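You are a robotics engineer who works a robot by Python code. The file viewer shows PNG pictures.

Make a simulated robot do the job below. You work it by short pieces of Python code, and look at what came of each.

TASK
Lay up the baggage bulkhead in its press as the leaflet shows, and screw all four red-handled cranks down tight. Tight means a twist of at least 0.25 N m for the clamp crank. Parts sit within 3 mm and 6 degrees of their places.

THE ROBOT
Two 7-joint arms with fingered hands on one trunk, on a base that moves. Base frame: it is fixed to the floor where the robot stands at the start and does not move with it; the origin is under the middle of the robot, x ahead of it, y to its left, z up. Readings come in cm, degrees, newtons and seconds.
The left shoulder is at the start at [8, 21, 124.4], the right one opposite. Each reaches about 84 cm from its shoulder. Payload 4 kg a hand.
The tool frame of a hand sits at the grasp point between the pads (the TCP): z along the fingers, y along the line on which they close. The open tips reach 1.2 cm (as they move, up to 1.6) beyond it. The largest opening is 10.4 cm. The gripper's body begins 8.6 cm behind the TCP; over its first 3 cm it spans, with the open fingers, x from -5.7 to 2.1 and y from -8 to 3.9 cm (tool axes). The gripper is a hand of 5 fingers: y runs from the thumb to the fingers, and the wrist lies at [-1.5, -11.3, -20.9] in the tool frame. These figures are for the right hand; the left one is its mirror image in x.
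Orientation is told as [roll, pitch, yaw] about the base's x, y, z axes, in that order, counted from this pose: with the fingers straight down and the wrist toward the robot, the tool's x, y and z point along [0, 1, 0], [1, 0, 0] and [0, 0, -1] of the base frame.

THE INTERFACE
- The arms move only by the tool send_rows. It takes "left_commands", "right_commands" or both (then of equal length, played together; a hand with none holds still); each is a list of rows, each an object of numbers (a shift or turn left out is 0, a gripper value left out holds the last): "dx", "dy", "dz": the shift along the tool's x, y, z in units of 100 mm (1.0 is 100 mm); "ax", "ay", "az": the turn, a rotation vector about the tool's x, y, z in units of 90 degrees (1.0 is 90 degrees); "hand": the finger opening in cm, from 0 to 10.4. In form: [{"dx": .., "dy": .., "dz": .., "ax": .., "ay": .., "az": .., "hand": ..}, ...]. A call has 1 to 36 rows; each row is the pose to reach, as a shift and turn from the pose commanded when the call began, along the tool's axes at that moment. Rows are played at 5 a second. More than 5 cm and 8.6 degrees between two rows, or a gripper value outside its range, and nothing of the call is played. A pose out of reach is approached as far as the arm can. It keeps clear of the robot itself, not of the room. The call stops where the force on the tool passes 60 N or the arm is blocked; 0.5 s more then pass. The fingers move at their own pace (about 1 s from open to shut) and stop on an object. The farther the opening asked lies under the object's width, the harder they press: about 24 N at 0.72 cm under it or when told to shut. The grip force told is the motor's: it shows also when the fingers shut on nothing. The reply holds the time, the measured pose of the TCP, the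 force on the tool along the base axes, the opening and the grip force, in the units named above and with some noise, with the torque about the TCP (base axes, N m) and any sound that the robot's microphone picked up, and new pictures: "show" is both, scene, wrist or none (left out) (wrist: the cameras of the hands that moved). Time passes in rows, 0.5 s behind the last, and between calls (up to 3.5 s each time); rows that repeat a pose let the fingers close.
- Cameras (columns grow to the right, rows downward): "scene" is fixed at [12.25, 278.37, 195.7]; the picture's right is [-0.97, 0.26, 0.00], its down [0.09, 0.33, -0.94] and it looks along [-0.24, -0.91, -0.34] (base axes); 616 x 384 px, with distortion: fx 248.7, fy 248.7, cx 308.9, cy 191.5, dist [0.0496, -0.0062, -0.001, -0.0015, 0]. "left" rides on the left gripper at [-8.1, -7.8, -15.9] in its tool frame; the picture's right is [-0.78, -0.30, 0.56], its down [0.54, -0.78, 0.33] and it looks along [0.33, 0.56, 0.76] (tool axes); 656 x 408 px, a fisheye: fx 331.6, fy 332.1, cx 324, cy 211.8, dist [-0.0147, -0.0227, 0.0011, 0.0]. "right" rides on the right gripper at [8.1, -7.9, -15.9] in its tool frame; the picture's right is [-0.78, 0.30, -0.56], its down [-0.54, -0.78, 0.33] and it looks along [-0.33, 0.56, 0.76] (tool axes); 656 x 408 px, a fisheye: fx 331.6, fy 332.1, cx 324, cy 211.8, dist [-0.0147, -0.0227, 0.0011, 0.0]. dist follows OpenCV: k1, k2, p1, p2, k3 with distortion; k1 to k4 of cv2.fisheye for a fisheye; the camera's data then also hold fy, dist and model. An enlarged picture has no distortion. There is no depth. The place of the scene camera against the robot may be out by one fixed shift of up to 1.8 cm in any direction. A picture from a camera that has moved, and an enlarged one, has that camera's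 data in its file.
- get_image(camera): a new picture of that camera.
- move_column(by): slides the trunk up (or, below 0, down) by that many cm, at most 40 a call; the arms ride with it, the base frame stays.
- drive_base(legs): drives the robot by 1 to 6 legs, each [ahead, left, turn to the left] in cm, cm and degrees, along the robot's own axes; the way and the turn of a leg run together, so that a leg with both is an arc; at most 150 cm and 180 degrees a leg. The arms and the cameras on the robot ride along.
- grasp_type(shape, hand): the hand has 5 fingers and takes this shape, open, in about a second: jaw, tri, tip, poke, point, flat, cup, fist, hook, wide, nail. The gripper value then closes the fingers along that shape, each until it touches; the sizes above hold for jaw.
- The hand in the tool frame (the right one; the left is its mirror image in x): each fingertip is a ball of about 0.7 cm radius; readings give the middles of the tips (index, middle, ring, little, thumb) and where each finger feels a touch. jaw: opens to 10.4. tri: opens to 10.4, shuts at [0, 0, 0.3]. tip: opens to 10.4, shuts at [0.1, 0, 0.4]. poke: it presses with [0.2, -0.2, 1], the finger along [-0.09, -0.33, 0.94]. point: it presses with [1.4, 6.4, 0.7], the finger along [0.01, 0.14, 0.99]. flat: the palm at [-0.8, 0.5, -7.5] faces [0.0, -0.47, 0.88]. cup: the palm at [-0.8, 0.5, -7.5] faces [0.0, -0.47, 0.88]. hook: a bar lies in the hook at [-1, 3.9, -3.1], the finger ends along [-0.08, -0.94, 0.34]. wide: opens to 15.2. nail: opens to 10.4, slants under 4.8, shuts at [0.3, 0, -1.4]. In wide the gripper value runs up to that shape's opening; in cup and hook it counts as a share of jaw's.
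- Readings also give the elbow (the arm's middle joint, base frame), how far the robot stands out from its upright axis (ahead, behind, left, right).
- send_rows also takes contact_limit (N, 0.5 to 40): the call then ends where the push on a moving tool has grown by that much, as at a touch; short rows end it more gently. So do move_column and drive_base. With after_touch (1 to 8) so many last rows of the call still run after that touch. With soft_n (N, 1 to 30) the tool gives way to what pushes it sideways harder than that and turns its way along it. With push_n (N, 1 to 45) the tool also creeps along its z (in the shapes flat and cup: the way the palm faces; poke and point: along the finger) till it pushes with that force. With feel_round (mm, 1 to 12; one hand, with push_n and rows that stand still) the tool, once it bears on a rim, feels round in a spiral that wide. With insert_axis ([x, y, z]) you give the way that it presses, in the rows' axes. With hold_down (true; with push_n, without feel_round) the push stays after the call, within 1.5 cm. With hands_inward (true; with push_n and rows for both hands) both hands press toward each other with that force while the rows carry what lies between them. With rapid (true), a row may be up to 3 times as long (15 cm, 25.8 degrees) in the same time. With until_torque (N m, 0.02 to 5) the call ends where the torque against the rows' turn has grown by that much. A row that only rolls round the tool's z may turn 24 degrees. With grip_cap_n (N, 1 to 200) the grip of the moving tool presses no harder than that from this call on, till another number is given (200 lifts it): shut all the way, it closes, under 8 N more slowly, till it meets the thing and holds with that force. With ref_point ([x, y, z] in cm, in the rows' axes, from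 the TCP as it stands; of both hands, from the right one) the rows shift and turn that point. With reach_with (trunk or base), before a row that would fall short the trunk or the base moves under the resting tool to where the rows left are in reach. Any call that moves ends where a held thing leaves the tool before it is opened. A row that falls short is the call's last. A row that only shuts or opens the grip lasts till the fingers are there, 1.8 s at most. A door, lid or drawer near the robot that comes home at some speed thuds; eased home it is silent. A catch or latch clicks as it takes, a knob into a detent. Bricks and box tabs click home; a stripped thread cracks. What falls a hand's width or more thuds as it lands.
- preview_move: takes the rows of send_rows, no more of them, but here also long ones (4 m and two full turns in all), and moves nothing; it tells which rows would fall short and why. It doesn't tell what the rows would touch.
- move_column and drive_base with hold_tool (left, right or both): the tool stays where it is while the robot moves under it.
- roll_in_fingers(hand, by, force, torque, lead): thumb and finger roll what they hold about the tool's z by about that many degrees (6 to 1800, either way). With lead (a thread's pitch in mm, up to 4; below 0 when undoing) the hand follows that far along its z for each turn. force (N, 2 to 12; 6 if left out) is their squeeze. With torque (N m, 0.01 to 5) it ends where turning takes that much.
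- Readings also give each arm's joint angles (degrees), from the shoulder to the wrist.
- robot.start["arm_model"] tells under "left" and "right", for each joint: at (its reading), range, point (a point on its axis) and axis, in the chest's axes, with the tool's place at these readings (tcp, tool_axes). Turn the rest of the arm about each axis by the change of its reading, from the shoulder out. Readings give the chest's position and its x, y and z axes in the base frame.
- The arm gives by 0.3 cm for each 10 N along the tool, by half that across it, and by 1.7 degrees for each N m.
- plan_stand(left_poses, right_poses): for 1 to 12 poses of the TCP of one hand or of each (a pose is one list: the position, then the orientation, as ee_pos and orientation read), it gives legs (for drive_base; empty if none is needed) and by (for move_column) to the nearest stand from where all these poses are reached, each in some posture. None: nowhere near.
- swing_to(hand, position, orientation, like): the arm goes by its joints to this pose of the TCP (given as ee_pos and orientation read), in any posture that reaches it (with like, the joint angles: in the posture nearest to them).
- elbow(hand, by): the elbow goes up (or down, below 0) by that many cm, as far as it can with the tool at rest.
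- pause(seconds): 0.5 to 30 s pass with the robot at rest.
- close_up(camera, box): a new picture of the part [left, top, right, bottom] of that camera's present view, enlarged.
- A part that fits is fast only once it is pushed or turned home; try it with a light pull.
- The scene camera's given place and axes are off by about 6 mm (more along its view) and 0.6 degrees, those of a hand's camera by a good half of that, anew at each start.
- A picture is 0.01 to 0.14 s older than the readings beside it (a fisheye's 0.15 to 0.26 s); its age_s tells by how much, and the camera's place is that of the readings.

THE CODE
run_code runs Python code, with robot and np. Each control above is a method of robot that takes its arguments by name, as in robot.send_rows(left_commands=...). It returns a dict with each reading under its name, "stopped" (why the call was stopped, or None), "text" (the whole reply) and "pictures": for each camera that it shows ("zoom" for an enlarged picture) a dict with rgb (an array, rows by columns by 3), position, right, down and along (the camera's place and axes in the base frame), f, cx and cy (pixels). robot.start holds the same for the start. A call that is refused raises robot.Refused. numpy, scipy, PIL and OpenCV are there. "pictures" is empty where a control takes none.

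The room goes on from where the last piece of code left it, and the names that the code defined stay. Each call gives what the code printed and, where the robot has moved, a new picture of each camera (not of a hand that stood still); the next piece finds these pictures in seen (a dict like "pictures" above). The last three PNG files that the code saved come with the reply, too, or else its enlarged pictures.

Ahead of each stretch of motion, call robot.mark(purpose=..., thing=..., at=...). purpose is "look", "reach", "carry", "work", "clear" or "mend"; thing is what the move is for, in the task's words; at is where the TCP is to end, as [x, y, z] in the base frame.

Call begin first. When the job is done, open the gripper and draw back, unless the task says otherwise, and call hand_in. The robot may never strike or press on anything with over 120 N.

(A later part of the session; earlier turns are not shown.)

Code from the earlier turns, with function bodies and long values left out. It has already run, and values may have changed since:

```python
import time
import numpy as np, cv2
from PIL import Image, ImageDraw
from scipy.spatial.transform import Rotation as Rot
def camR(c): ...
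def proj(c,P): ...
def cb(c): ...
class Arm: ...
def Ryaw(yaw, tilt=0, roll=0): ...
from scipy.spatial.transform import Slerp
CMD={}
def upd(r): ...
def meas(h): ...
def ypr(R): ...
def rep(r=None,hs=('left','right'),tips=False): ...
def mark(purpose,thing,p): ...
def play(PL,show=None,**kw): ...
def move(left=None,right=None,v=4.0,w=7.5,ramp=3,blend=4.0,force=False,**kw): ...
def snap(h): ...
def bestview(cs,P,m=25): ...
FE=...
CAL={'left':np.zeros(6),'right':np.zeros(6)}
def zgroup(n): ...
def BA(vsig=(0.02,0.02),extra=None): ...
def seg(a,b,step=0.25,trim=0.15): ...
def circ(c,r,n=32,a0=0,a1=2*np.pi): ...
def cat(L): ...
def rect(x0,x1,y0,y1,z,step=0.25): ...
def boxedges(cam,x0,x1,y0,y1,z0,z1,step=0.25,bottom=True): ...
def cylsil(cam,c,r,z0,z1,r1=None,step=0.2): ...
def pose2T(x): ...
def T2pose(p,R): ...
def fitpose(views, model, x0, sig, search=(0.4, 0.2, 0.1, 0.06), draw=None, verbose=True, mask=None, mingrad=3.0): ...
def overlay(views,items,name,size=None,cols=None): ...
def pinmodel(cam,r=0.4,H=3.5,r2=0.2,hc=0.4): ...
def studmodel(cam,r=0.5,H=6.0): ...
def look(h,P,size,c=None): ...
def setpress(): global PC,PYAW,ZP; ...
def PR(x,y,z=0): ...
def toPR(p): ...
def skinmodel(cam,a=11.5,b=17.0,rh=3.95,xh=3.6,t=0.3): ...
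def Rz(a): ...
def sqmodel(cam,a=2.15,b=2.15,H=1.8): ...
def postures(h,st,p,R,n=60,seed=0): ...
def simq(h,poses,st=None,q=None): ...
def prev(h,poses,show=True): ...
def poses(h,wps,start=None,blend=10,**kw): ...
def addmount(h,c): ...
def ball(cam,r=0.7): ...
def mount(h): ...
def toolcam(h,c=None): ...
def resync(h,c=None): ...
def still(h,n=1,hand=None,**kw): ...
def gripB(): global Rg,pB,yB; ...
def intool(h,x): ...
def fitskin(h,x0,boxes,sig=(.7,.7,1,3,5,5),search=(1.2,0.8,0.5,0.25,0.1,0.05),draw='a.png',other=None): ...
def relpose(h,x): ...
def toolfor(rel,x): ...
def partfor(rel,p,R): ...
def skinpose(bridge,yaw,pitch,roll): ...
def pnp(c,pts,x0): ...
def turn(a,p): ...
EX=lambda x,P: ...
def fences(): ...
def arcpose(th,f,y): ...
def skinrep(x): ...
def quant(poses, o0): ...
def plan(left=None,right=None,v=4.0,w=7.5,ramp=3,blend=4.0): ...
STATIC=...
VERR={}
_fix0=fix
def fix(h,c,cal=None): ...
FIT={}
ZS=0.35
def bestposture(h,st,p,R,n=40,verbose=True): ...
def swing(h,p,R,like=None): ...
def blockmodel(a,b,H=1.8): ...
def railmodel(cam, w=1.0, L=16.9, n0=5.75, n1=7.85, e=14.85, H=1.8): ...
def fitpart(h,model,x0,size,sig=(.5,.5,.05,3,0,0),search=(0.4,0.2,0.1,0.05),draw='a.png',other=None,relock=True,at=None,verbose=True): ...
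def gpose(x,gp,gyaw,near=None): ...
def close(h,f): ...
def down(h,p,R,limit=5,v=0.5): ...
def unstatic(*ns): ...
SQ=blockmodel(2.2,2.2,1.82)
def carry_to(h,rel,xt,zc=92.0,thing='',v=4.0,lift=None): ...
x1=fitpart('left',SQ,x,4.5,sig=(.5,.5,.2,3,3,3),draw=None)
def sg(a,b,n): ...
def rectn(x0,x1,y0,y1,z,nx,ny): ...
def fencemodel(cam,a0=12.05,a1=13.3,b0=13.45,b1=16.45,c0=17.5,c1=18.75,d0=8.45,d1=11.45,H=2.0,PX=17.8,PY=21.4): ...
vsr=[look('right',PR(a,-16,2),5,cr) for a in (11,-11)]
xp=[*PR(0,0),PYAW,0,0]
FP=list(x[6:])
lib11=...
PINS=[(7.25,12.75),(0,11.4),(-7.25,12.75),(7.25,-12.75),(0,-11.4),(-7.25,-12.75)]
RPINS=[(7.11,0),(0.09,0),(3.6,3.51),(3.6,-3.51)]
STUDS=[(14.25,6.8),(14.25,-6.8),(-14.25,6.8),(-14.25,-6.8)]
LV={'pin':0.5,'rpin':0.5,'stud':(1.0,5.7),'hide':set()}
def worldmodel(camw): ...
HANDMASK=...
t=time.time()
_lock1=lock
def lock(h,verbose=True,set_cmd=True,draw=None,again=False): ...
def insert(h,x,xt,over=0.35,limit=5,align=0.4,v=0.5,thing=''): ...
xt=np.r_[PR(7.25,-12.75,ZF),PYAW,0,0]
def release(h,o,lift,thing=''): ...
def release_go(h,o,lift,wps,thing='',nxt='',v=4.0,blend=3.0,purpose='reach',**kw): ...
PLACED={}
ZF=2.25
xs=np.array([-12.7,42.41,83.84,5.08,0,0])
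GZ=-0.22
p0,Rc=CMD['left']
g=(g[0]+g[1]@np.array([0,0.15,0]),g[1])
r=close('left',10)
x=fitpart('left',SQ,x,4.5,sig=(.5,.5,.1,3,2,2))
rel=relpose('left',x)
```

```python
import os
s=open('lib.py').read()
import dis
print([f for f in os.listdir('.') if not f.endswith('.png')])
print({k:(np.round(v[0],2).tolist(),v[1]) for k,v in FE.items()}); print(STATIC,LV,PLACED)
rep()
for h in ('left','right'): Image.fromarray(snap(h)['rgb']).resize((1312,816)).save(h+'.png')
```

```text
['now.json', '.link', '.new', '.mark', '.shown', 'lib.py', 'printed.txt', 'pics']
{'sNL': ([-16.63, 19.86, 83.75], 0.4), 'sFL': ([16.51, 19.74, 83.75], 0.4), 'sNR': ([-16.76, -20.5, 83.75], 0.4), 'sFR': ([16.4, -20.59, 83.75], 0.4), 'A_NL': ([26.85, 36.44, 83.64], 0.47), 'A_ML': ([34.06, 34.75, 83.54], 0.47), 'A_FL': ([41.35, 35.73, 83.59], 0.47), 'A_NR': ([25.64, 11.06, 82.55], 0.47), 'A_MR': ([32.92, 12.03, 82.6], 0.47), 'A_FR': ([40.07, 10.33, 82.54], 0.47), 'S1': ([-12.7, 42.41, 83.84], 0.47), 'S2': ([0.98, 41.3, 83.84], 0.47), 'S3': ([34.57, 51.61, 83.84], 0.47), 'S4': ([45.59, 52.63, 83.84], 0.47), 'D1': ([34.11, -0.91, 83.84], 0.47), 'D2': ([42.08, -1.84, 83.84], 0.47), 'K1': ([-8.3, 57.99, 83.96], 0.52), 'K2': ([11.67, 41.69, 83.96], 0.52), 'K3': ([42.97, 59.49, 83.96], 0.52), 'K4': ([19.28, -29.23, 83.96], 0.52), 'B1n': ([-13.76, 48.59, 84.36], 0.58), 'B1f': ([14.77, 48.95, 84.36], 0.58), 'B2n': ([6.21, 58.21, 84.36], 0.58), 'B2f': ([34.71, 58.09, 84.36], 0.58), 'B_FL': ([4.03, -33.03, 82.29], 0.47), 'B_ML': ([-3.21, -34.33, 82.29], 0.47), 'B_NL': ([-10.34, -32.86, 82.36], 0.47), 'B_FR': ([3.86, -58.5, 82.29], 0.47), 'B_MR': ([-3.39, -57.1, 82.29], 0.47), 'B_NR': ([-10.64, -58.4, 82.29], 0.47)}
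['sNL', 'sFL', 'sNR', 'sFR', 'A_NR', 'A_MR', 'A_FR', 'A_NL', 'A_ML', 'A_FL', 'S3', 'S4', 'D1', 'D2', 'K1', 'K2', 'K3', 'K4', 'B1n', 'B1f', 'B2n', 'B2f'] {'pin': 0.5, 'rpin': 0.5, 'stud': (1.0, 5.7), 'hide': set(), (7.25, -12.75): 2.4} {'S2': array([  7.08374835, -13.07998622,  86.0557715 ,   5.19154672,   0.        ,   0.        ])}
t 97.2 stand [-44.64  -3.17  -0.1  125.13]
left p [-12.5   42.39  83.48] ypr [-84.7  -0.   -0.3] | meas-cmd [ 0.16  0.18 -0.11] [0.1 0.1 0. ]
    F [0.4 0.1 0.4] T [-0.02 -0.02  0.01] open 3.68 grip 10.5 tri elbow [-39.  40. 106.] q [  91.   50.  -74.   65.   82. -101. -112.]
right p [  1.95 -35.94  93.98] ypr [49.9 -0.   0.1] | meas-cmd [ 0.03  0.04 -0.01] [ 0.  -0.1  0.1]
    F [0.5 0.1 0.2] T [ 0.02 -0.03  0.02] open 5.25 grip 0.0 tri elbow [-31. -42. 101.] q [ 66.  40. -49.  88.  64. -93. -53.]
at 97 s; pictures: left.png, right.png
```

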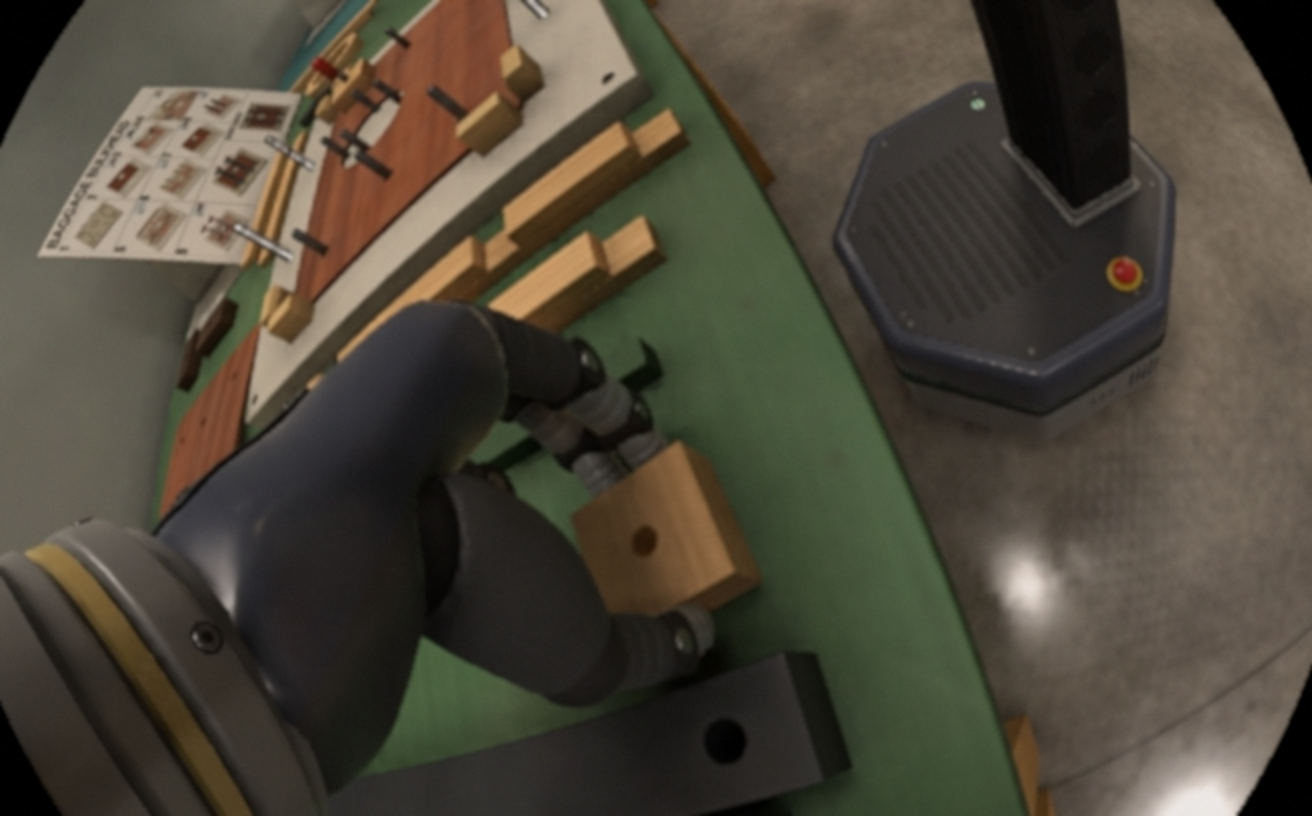

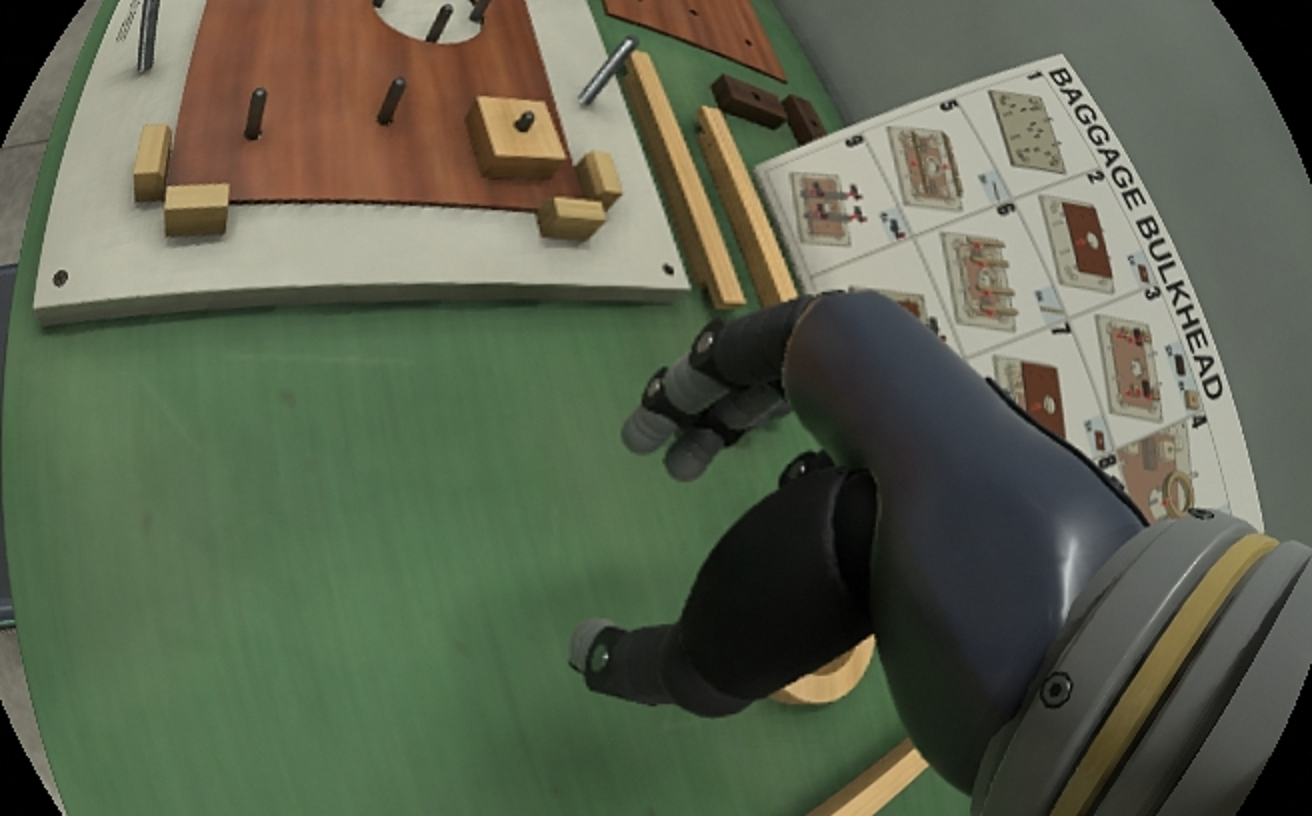

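```python
print(np.round(rel[0],2),ypr(rel[1]))
xt=np.r_[PR(-7.25,-12.75,6.0),PYAW,0,0]
r=carry_to('left',rel,xt,92.5,'square block')
x=partfor(rel,*CMD['left']); print(x.round(2))
x=fitpart('left',SQ,x,5,(.3,.3,.3,3,3,3),other='right')
print(toPR(x[:3]).round(2),x[3]-PYAW,FIT['frac'])
```

```text
[ 0.01 -0.22 -0.32] [-90.94   0.48  -0.75]
  > left_touch: [[-0.95, 2.04, 0.45], [0.94, 2.14, 0.44], -, -, [0.14, -2.25, 0.26]]
  > left joints allow a turn about the tool's z of: [150.0, -120.0]
t 102.2 stand [-44.64  -3.17  -0.1  125.23]
left p [ -7.23 -13.03  89.01] ypr [-91.    0.3  -0.8] | meas-cmd [ 0.17  0.29 -0.43] [0.2 0.  0.1]
    F [ 0.1  0.9 -0.1] T [ 0.    0.   -0.01] open 3.72 grip 10.6 tri elbow [-18.  25. 103.] q [ 16.  43. -74.  90.  60. -69. -31.]
[ -7.41 -13.1   89.75  -0.17   0.     0.  ]
fit [-7.29, -12.9, 89.34, -1.67, 0.02, -0.18] inliers [(128, 183), (67, 152)]
[ -7.13 -12.55   5.59] -1.4930512917092174 0.582089552238806
at 102 s; pictures: scene, left, a.png
```

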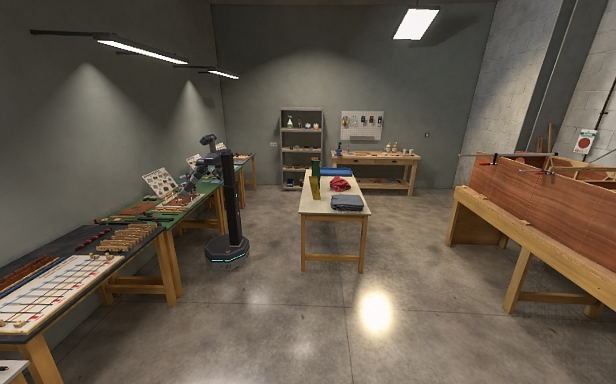

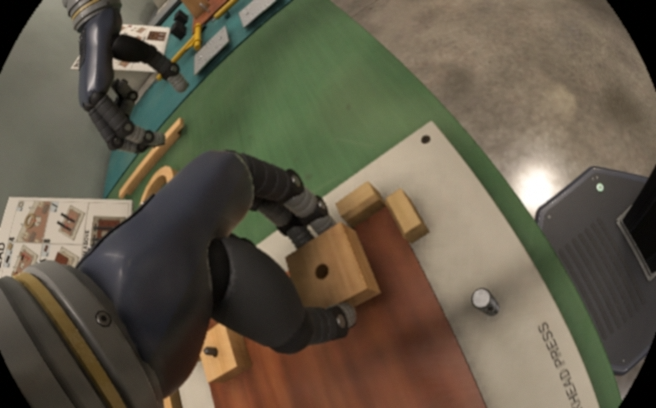

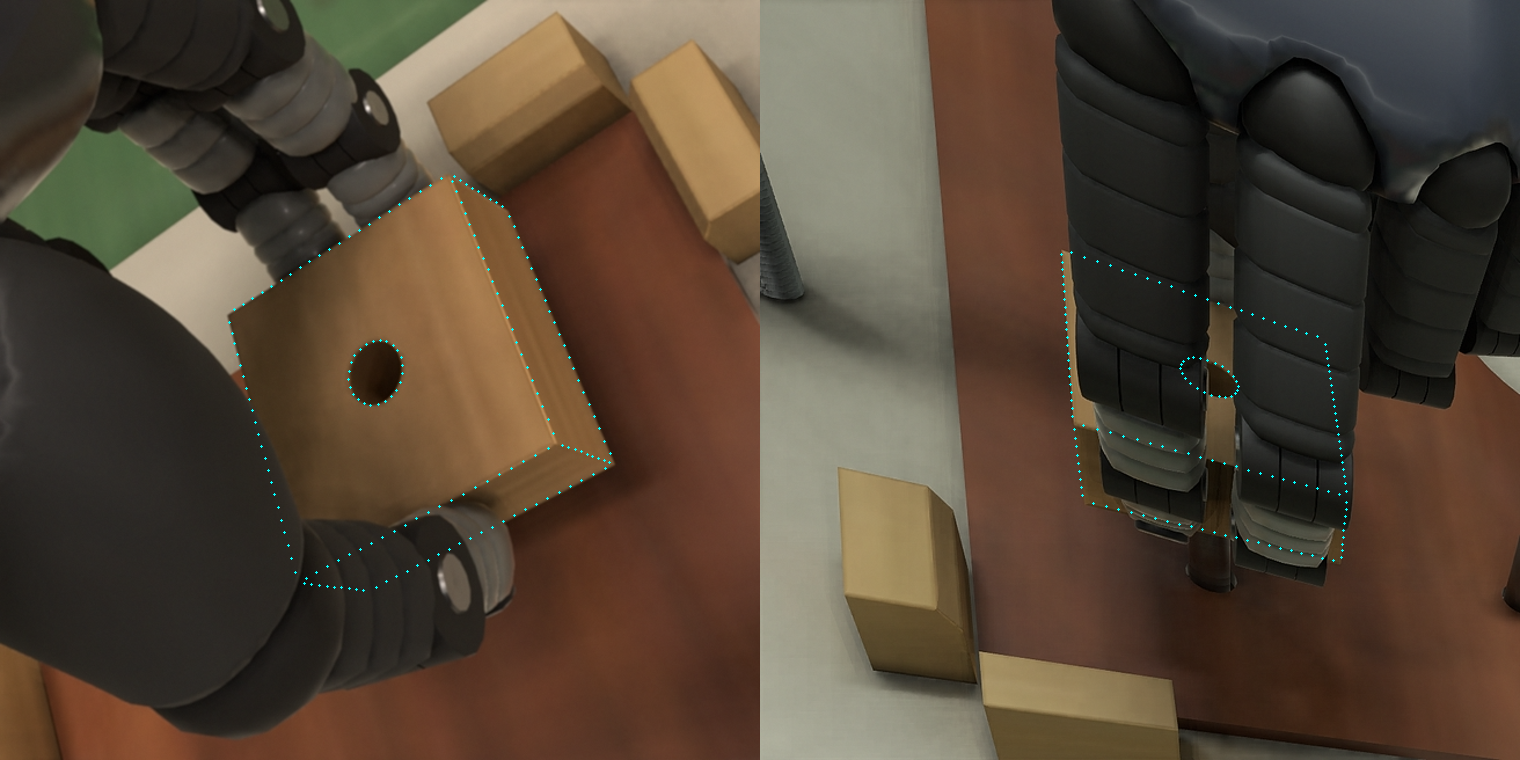

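```python
r,rel=insert('left',x,np.r_[PR(-7.25,-12.75,2.3),PYAW,0,0],align=0.15,over=0.25,limit=4,thing='square block')
LV[(-7.25,-12.75)]=2.4
x=partfor(rel,*CMD['left']); x=fitpart('left',SQ,x,5,(.2,.2,.2,3,2,2),other='right')
print(toPR(x[:3]).round(2),x[3]-PYAW,FIT['frac'])
```

```text
> left_touch: [[-0.96, 1.9, 0.43], [0.86, 2.05, 0.39], -, -, [0.02, -2.4, 0.33]]
  > left joints allow a turn about the tool's z of: [150.0, -130.0]
t 104.2 stand [-44.64  -3.17  -0.1  125.24]
left p [ -7.33 -13.33  85.75] ypr [-89.5   0.1  -0.5] | meas-cmd [0.11 0.02 0.21] [-0.2 -0.6  0.1]
    F [-0.   0.8  1. ] T [0.02 0.01 0.02] open 3.72 grip 10.7 tri elbow [-19.  24. 102.] q [ 16.  39. -75.  87.  57. -65. -32.]
fit [-7.35, -13.2, 86.14, 0.66, -0.7, -0.29] inliers [(126, 183), (49, 152)]
[ -7.19 -12.85   2.39] 0.8343573681886173 0.5223880597014925
at 104 s; pictures: scene, left, a.png
```

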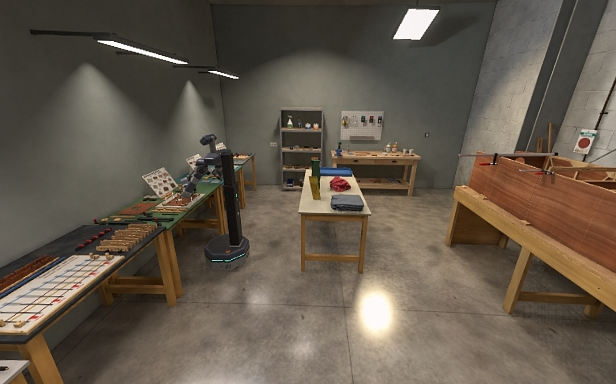

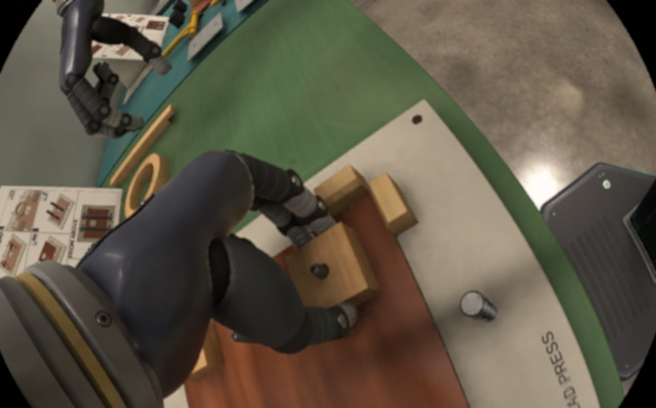

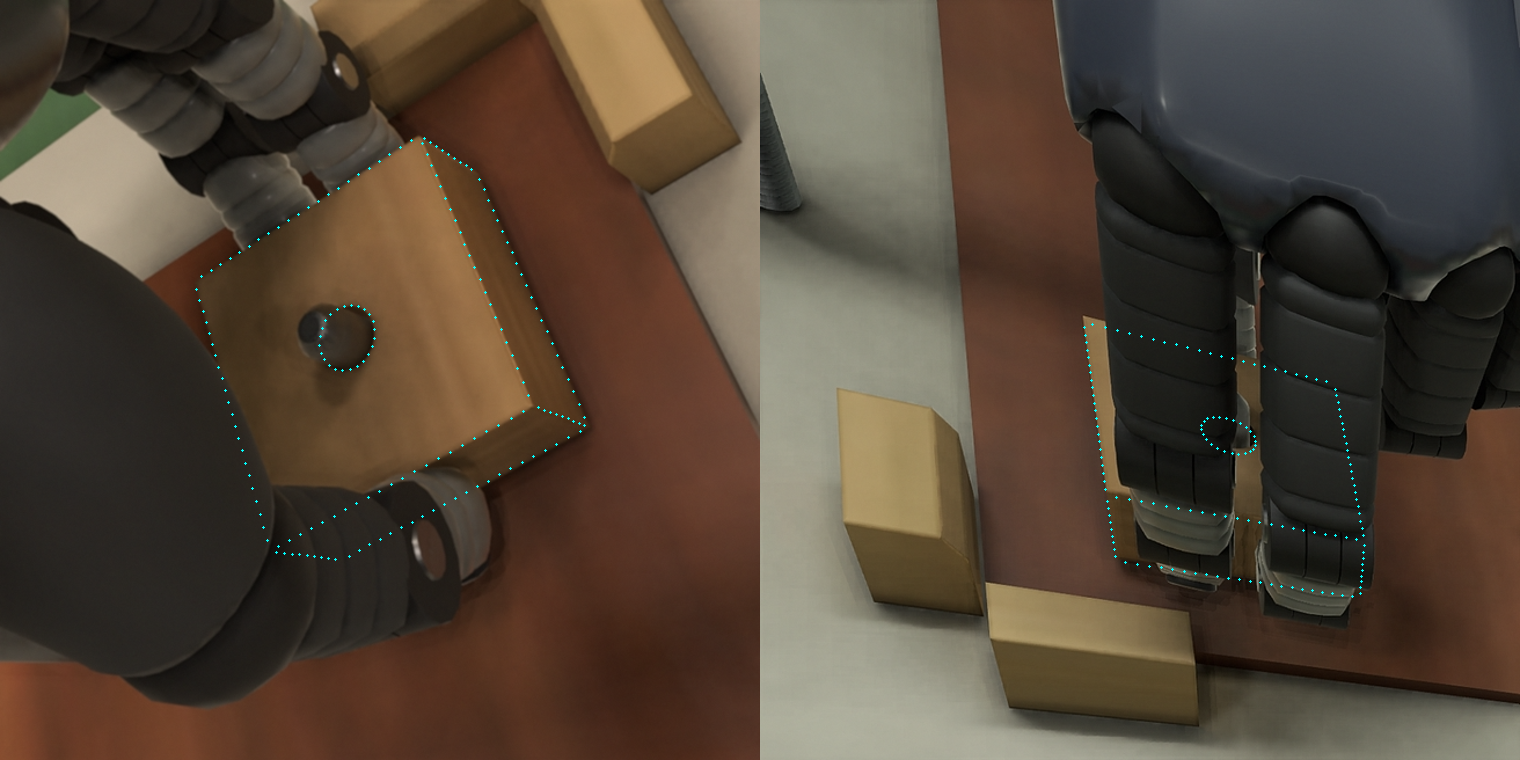

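```python
p0,Rc=CMD['left']; mark('clear','square block',p0)
p1=p0+[0,0.04,-0.08]; R1=Rz(-0.6)@Rc
r=play({'left':[(p1,R1,3.85),(p1,R1,4.3),(p1,R1,4.9)]}); rep(r,('left',),True)
x=fitpart('left',SQ,x,5,(.2,.2,.2,4,2,2),other='right')
print(toPR(x[:3]).round(2),x[3]-PYAW,FIT['frac'])
```

```text
> left_mean force: [0.06, -0.05, 0.34]
  > right_mean force: [-0.03, -0.09, -0.01]
  > left joints allow a turn about the tool's z of: [150.0, -130.0]
t 105.7 stand [-44.64  -3.17  -0.1  125.23]
left p [ -7.26 -13.23  85.75] ypr [-90.1  -0.   -0.6] | meas-cmd [ 0.09  0.19 -0.06] [ 0.  -0.2  0.2]
    F [-0.1 -0.1  0.1] T [ 0.    0.   -0.01] open 4.89 grip 0.0 tri elbow [-20.  25. 101.] q [ 16.  39. -75.  87.  58. -65. -33.]
    tips [[-0.85, 3.04, 0.38], [0.78, 3.08, 0.28], [2.5, -0.72, -5.65], [3.61, -0.78, -6.42], [-0.01, -3.34, 0.36]]
fit [-7.36, -13.21, 85.97, -0.02, -0.15, -0.08] inliers [(110, 183), (49, 152)]
[ -7.2  -12.86   2.22] 0.15104817636826187 0.4746268656716418
at 106 s; pictures: scene, left, a.png
```

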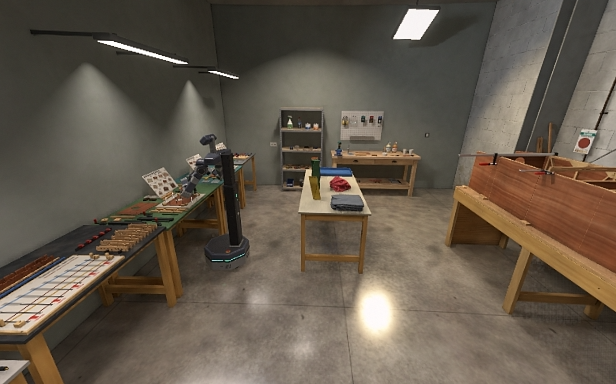

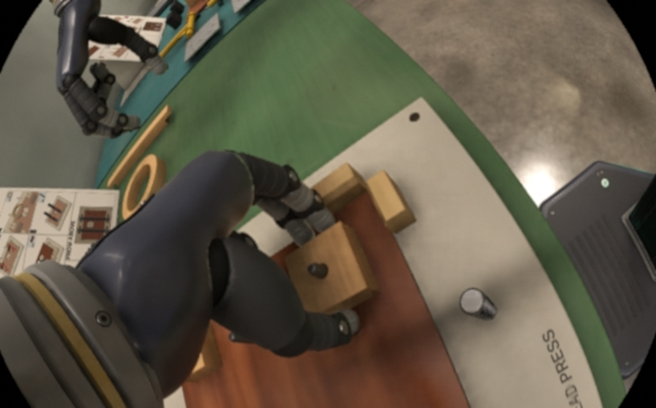

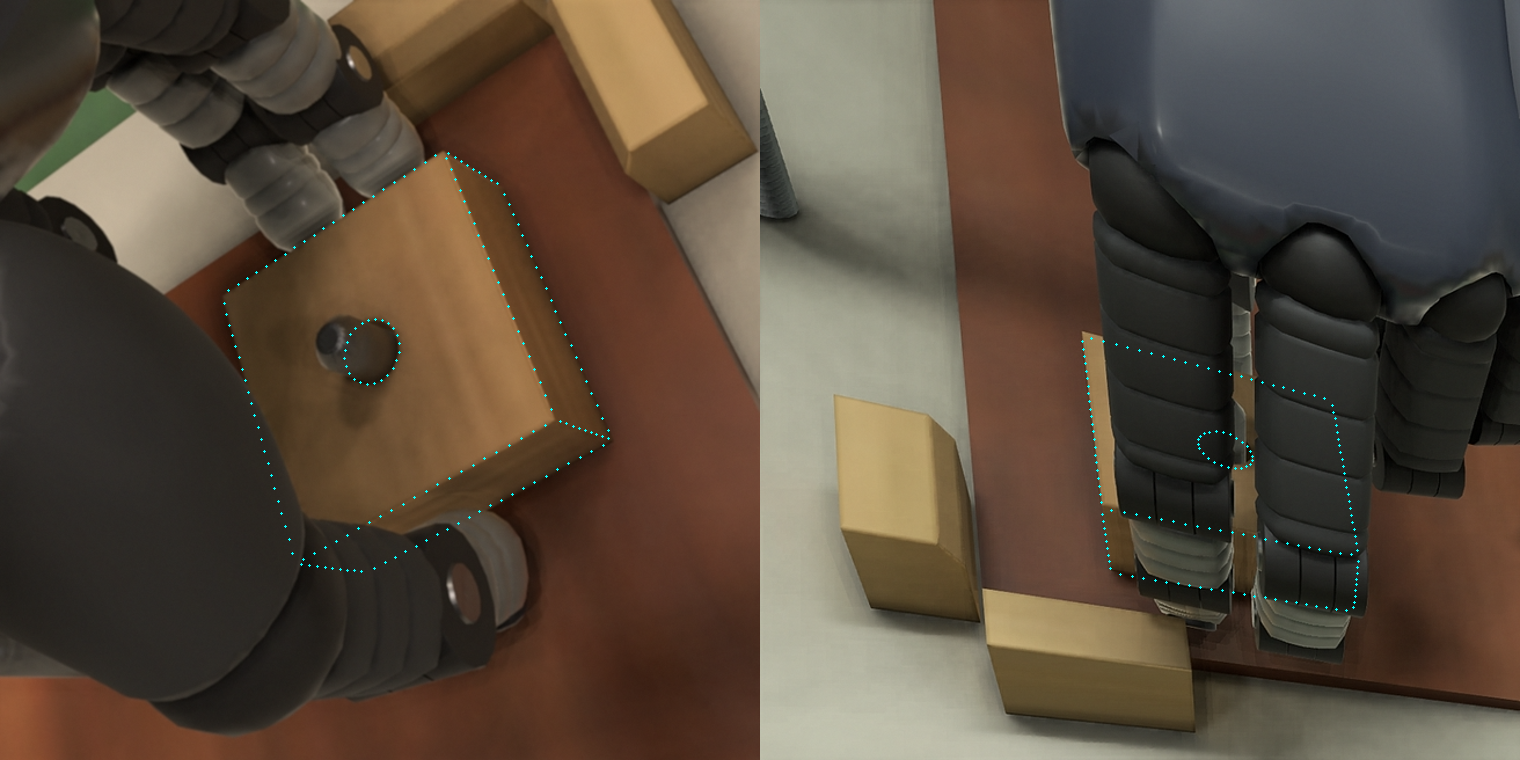

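```python
PLACED['S1']=x.copy()
relS=(np.array([0.0,-0.2,-0.25]),Ryaw(-90.6))
x2=PLACED['S2'].copy(); x2[3]=PYAW+2.5
g=toolfor(relS,x2); p0,Rc=CMD['left']
mark('mend','square block',g[0])
r=move(left=[(p0+[0,0,3.8],Rc,4.9),(g[0]+[0,0,3.8],g[1],5.25),(g[0]+[0,0,1.6],g[1],5.25)],v=3.5,blend=1.5,ramp=2)
x2=fitpart('left',SQ,PLACED['S2'],5,(.2,.2,.05,4,0,0),other='right')
print(toPR(x2[:3]).round(2),x2[3]-PYAW,FIT['frac'],relpose('left',x2)[0].round(2))
```

```text
> left joints allow a turn about the tool's z of: [40.0, -160.0]
t 107.5 stand [-44.64  -3.17  -0.1  125.15]
left p [  7.04 -12.99  87.42] ypr [-88.4  -0.    0.2] | meas-cmd [-0.06  0.29  0.01] [ 0.  -0.2 -0.1]
    F [-0.1 -0.7  0.4] T [ 0.03 -0.02  0.06] open 5.19 grip 0.0 tri elbow [-13.  21. 108.] q [  3.  55. -62.  56.  74. -64. -51.]
fit [7.09, -13.07, 86.05, 5.21, 0.0, 0.0] inliers [(131, 183), (119, 183)]
[  7.25 -12.68   2.3 ] 5.381913000236765 0.6830601092896175 [-0.14 -0.04  1.74]
at 108 s; pictures: scene, left, a.png
```

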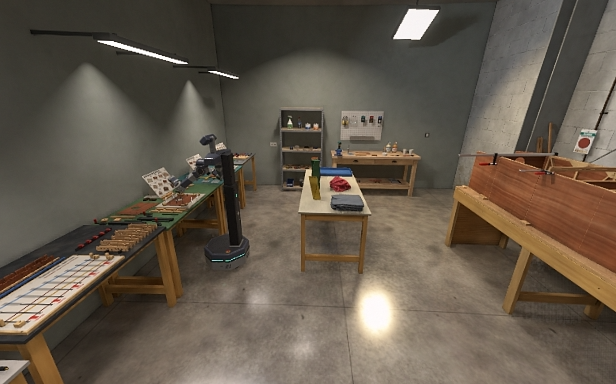

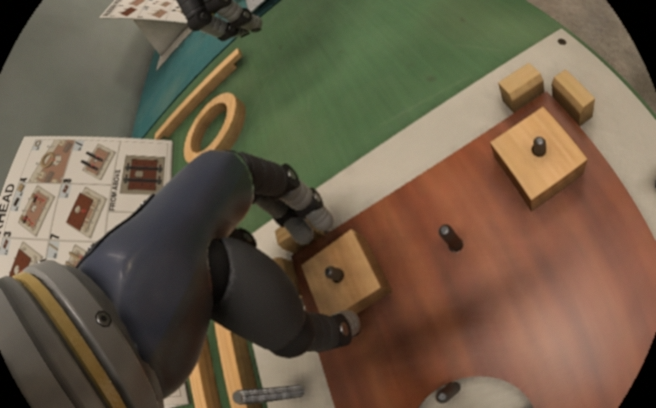

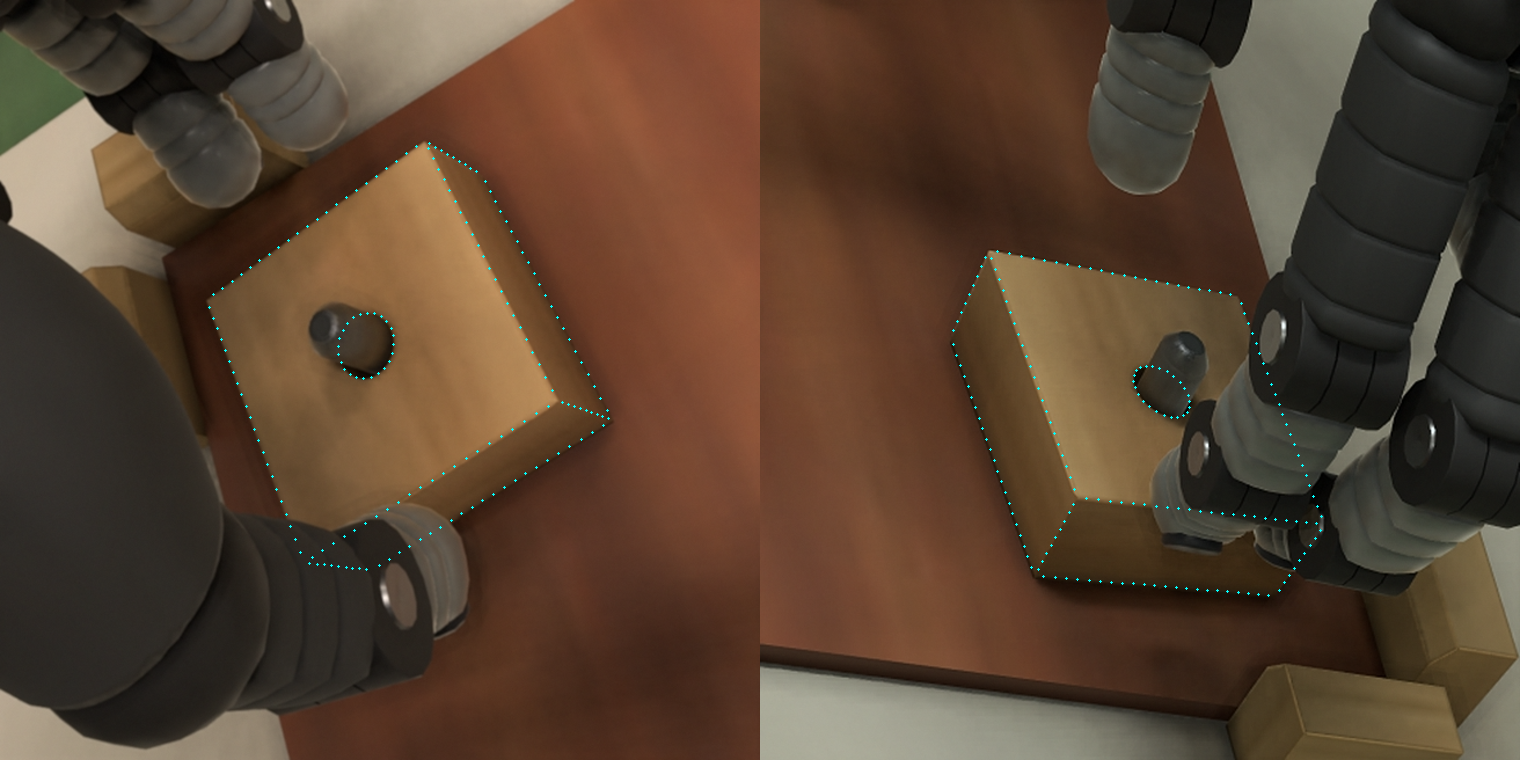

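```python
print(CMD['left'][0].round(2),meas('left')[0].round(2))
c=lock('left',draw='a.png'); print(CMD['left'][0].round(2), toolcam('left',c)[0].round(2))
for i in range(3):
    c=snap('left'); print(toolcam('left',c)[0].round(2), c.get('age_s'))
print(CAL)
```

```text
[  6.96 -13.13  87.8 ] [  7.04 -12.99  87.42]
lock left [(55, 70), (39, 42), (33, 33), (24, 24), (15, 16), (16, 16)] err [ 0.05  0.13 -0.03 -0.22 -0.19 -0.33]
   actual-cmd [-0.    0.    0.01] [-0.   -0.02 -0.  ]
[  6.96 -13.13  87.81] [  7.04 -13.1   87.39]
[  7.04 -13.1   87.39] 0.195
[  7.04 -13.1   87.39] 0.195
[  7.04 -13.1   87.39] 0.195
{'left': array([-0.10346362,  0.16138726,  0.17127537,  0.16677016,  0.16740272, -0.08308585]), 'right': array([-0.05248626,  0.08947688, -0.02211709, -0.04344859,  0.277188  ,  0.18865   ])}
at 108 s; pictures: a.png
```

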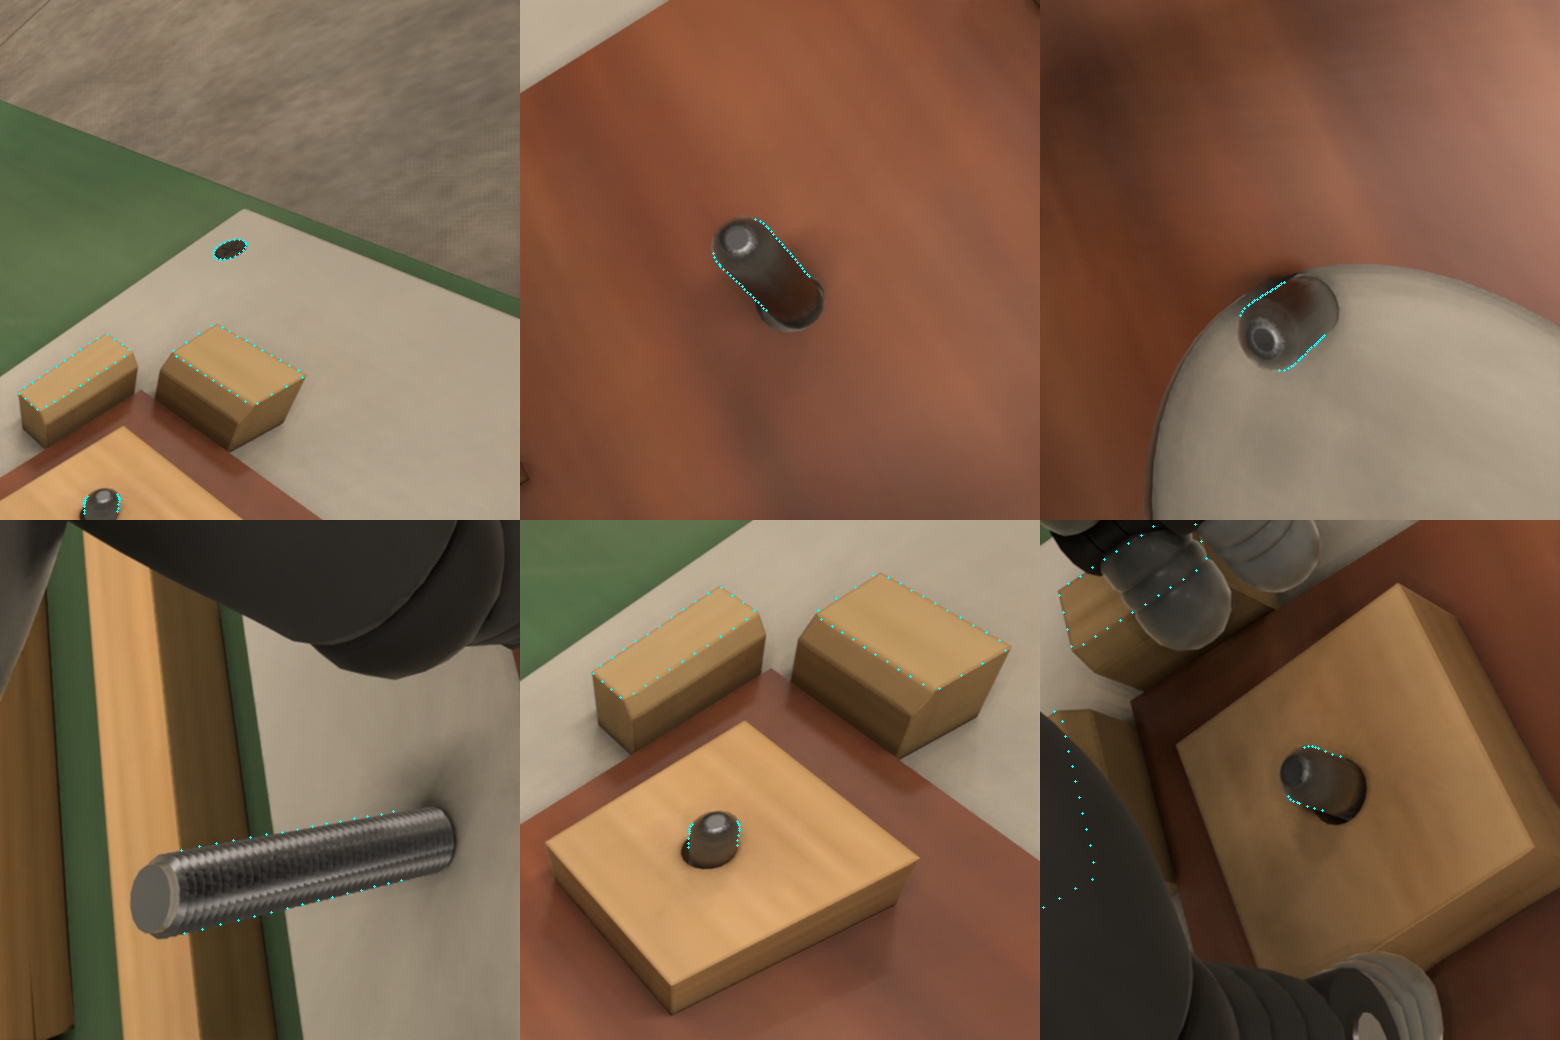

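```python
r=upd(robot.pause(seconds=0.5)); rep(r,('left',))
c=lock('left'); print(CMD['left'][0].round(2), toolcam('left',c)[0].round(2))
```

```text
> left_mean force: [0.23, -0.43, -0.17]
  > right_mean force: [0.02, 0.02, 0.1]
t 108.0 stand [-44.64  -3.17  -0.1  125.15]
left p [  7.06 -12.98  87.42] ypr [-88.4  -0.    0.2] | meas-cmd [ 0.09  0.15 -0.39] [-0.  -0.1  0.1]
    F [-0.3 -0.1  0.4] T [0.01 0.03 0.01] open 5.19 grip 0.0 tri elbow [-13.  21. 107.] q [  3.  55. -62.  56.  74. -64. -51.]
lock left [(54, 70), (40, 42), (34, 34), (25, 25), (15, 16), (16, 16)] err [-0.01 -0.    0.01  0.02 -0.12 -0.12]
   actual-cmd [-0.02  0.02 -0.3 ] [ 0.01 -0.2   0.09]
[  6.95 -13.11  87.5 ] [  7.06 -13.09  87.39]
at 108 s; pictures: scene, 718_zoom.png, 719_zoom.png, 720_zoom.png
```

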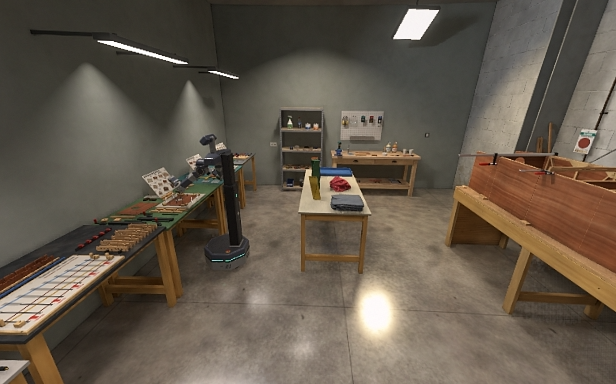

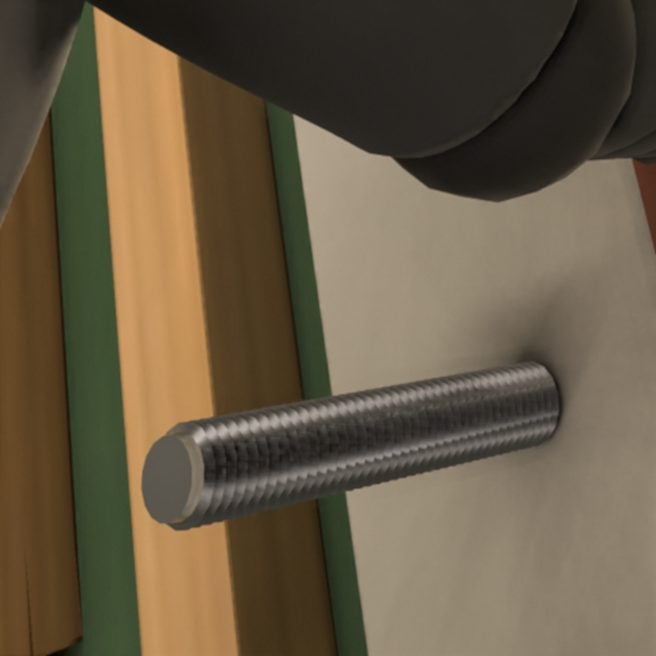

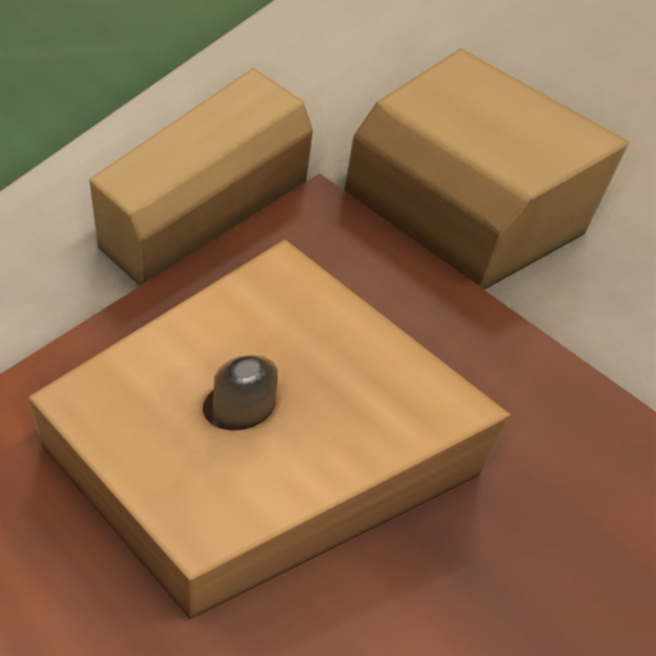

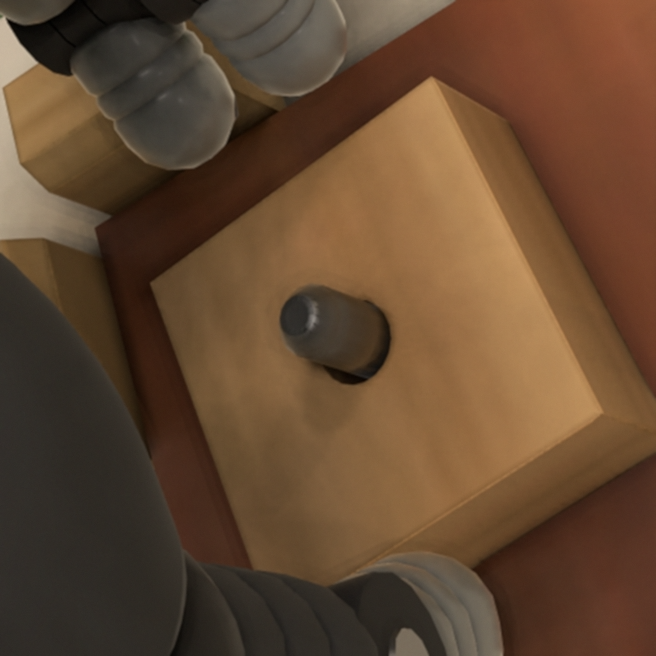

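```python
src='''
def timed(D,v=4.0,w=7.5,ramp=3,n=None,count=False):
    P,Rs,O=D
    c=np.maximum.reduce([np.linalg.norm(np.diff(P,axis=0),axis=1)/v,np.degrees((Rs[:-1].inv()*Rs[1:]).magnitude())/w,np.abs(np.diff(O))/2.0])+1e-7
    S=np.concatenate([[0],np.cumsum(c)]); tot=S[-1]
    tail=[0.13,0.03] if (ramp and EASE[0]) else []
    def prof(N):
        if not ramp: return np.ones(N)
        M=max(1,N-len(tail)); k=np.arange(M)+1.; a=np.minimum(1,np.minimum(k,M+1-k)/(ramp+1e-9)); return np.r_[a,tail][:N]
    if n is None:
        n=1+len(tail)
        while prof(n).sum()<tot-1e-6: n+=1
    if count: return n
    s=np.cumsum(prof(n)); s=s/s[-1]*tot
    idx=np.interp(s,S,np.arange(len(S))); sl=Slerp(np.arange(len(S)),Rs)
    return [(np.array([np.interp(i,np.arange(len(S)),P[:,k]) for k in range(3)]),sl(min(i,len(S)-1)).as_matrix(),float(np.interp(i,np.arange(len(S)),O))) for i in idx]
EASE=[True]
'''
exec(src); open('lib.py','a').write(src)
x2g=x2.copy(); x2g[3]=PYAW+3.0
g=toolfor((np.array([-0.1,-0.12,-0.2]),Ryaw(-90.6)),x2g)
mark('mend','square block',g[0])
r=move(left=[(g[0],g[1])],v=0.6,w=2,ramp=0,contact_limit=3)
if not r['stopped']:
    r=close('left',7)
    x2=fitpart('left',SQ,x2,5,(.1,.1,.05,4,0,0),other='right')
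    print(toPR(x2[:3]).round(2),x2[3]-PYAW,FIT['frac'],relpose('left',x2)[0].round(2))
```

```text
> left_touch: [-, [0.77, 4.78, 0.05], -, -, -]
  > left joints allow a turn about the tool's z of: [40.0, -160.0]
t 109.1 stand [-44.64  -3.17  -0.1  125.15]
left p [  7.09 -12.99  85.92] ypr [-87.8   0.1   0.2] | meas-cmd [0.09 0.21 0.07] [-0.1 -0.2 -0. ]
    F [0.1 1.2 2.2] T [-0.08 -0.02  0.  ] open 5.18 grip 0.0 tri elbow [-13.  20. 107.] q [  2.  54. -62.  53.  74. -62. -53.]
  > left_mean force: [-0.02, -0.2, 0.51]
  > left_touch: [[-0.85, 2.24, 0.43], [0.72, 2.22, 0.35], -, -, [0.12, -2.22, 0.32]]
  > right_mean force: [0.1, -0.07, -0.16]
  > left joints allow a turn about the tool's z of: [40.0, -160.0]
t 110.4 stand [-44.64  -3.17  -0.1  125.15]
left p [  7.16 -12.98  85.86] ypr [-87.7   0.    0.2] | meas-cmd [0.16 0.22 0.01] [ 0.  -0.2  0.1]
    F [ 0.7 -0.4  0.9] T [-0.03  0.01  0.01] open 3.98 grip 6.6 tri elbow [-13.  20. 107.] q [  2.  54. -62.  53.  74. -62. -53.]
    tips [[-0.97, 2.75, 0.45], [0.78, 2.67, 0.39], [2.52, -0.66, -5.89], [3.61, -0.82, -6.55], [0.0, -2.75, 0.3]]
fit [7.09, -13.07, 86.07, 4.55, 0.0, 0.0] inliers [(134, 183), (110, 183)]
[  7.25 -12.68   2.32] 4.727527699641351 0.6666666666666666 [ 0.01 -0.06 -0.31]
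at 110 s; pictures: scene, left, a.png
```

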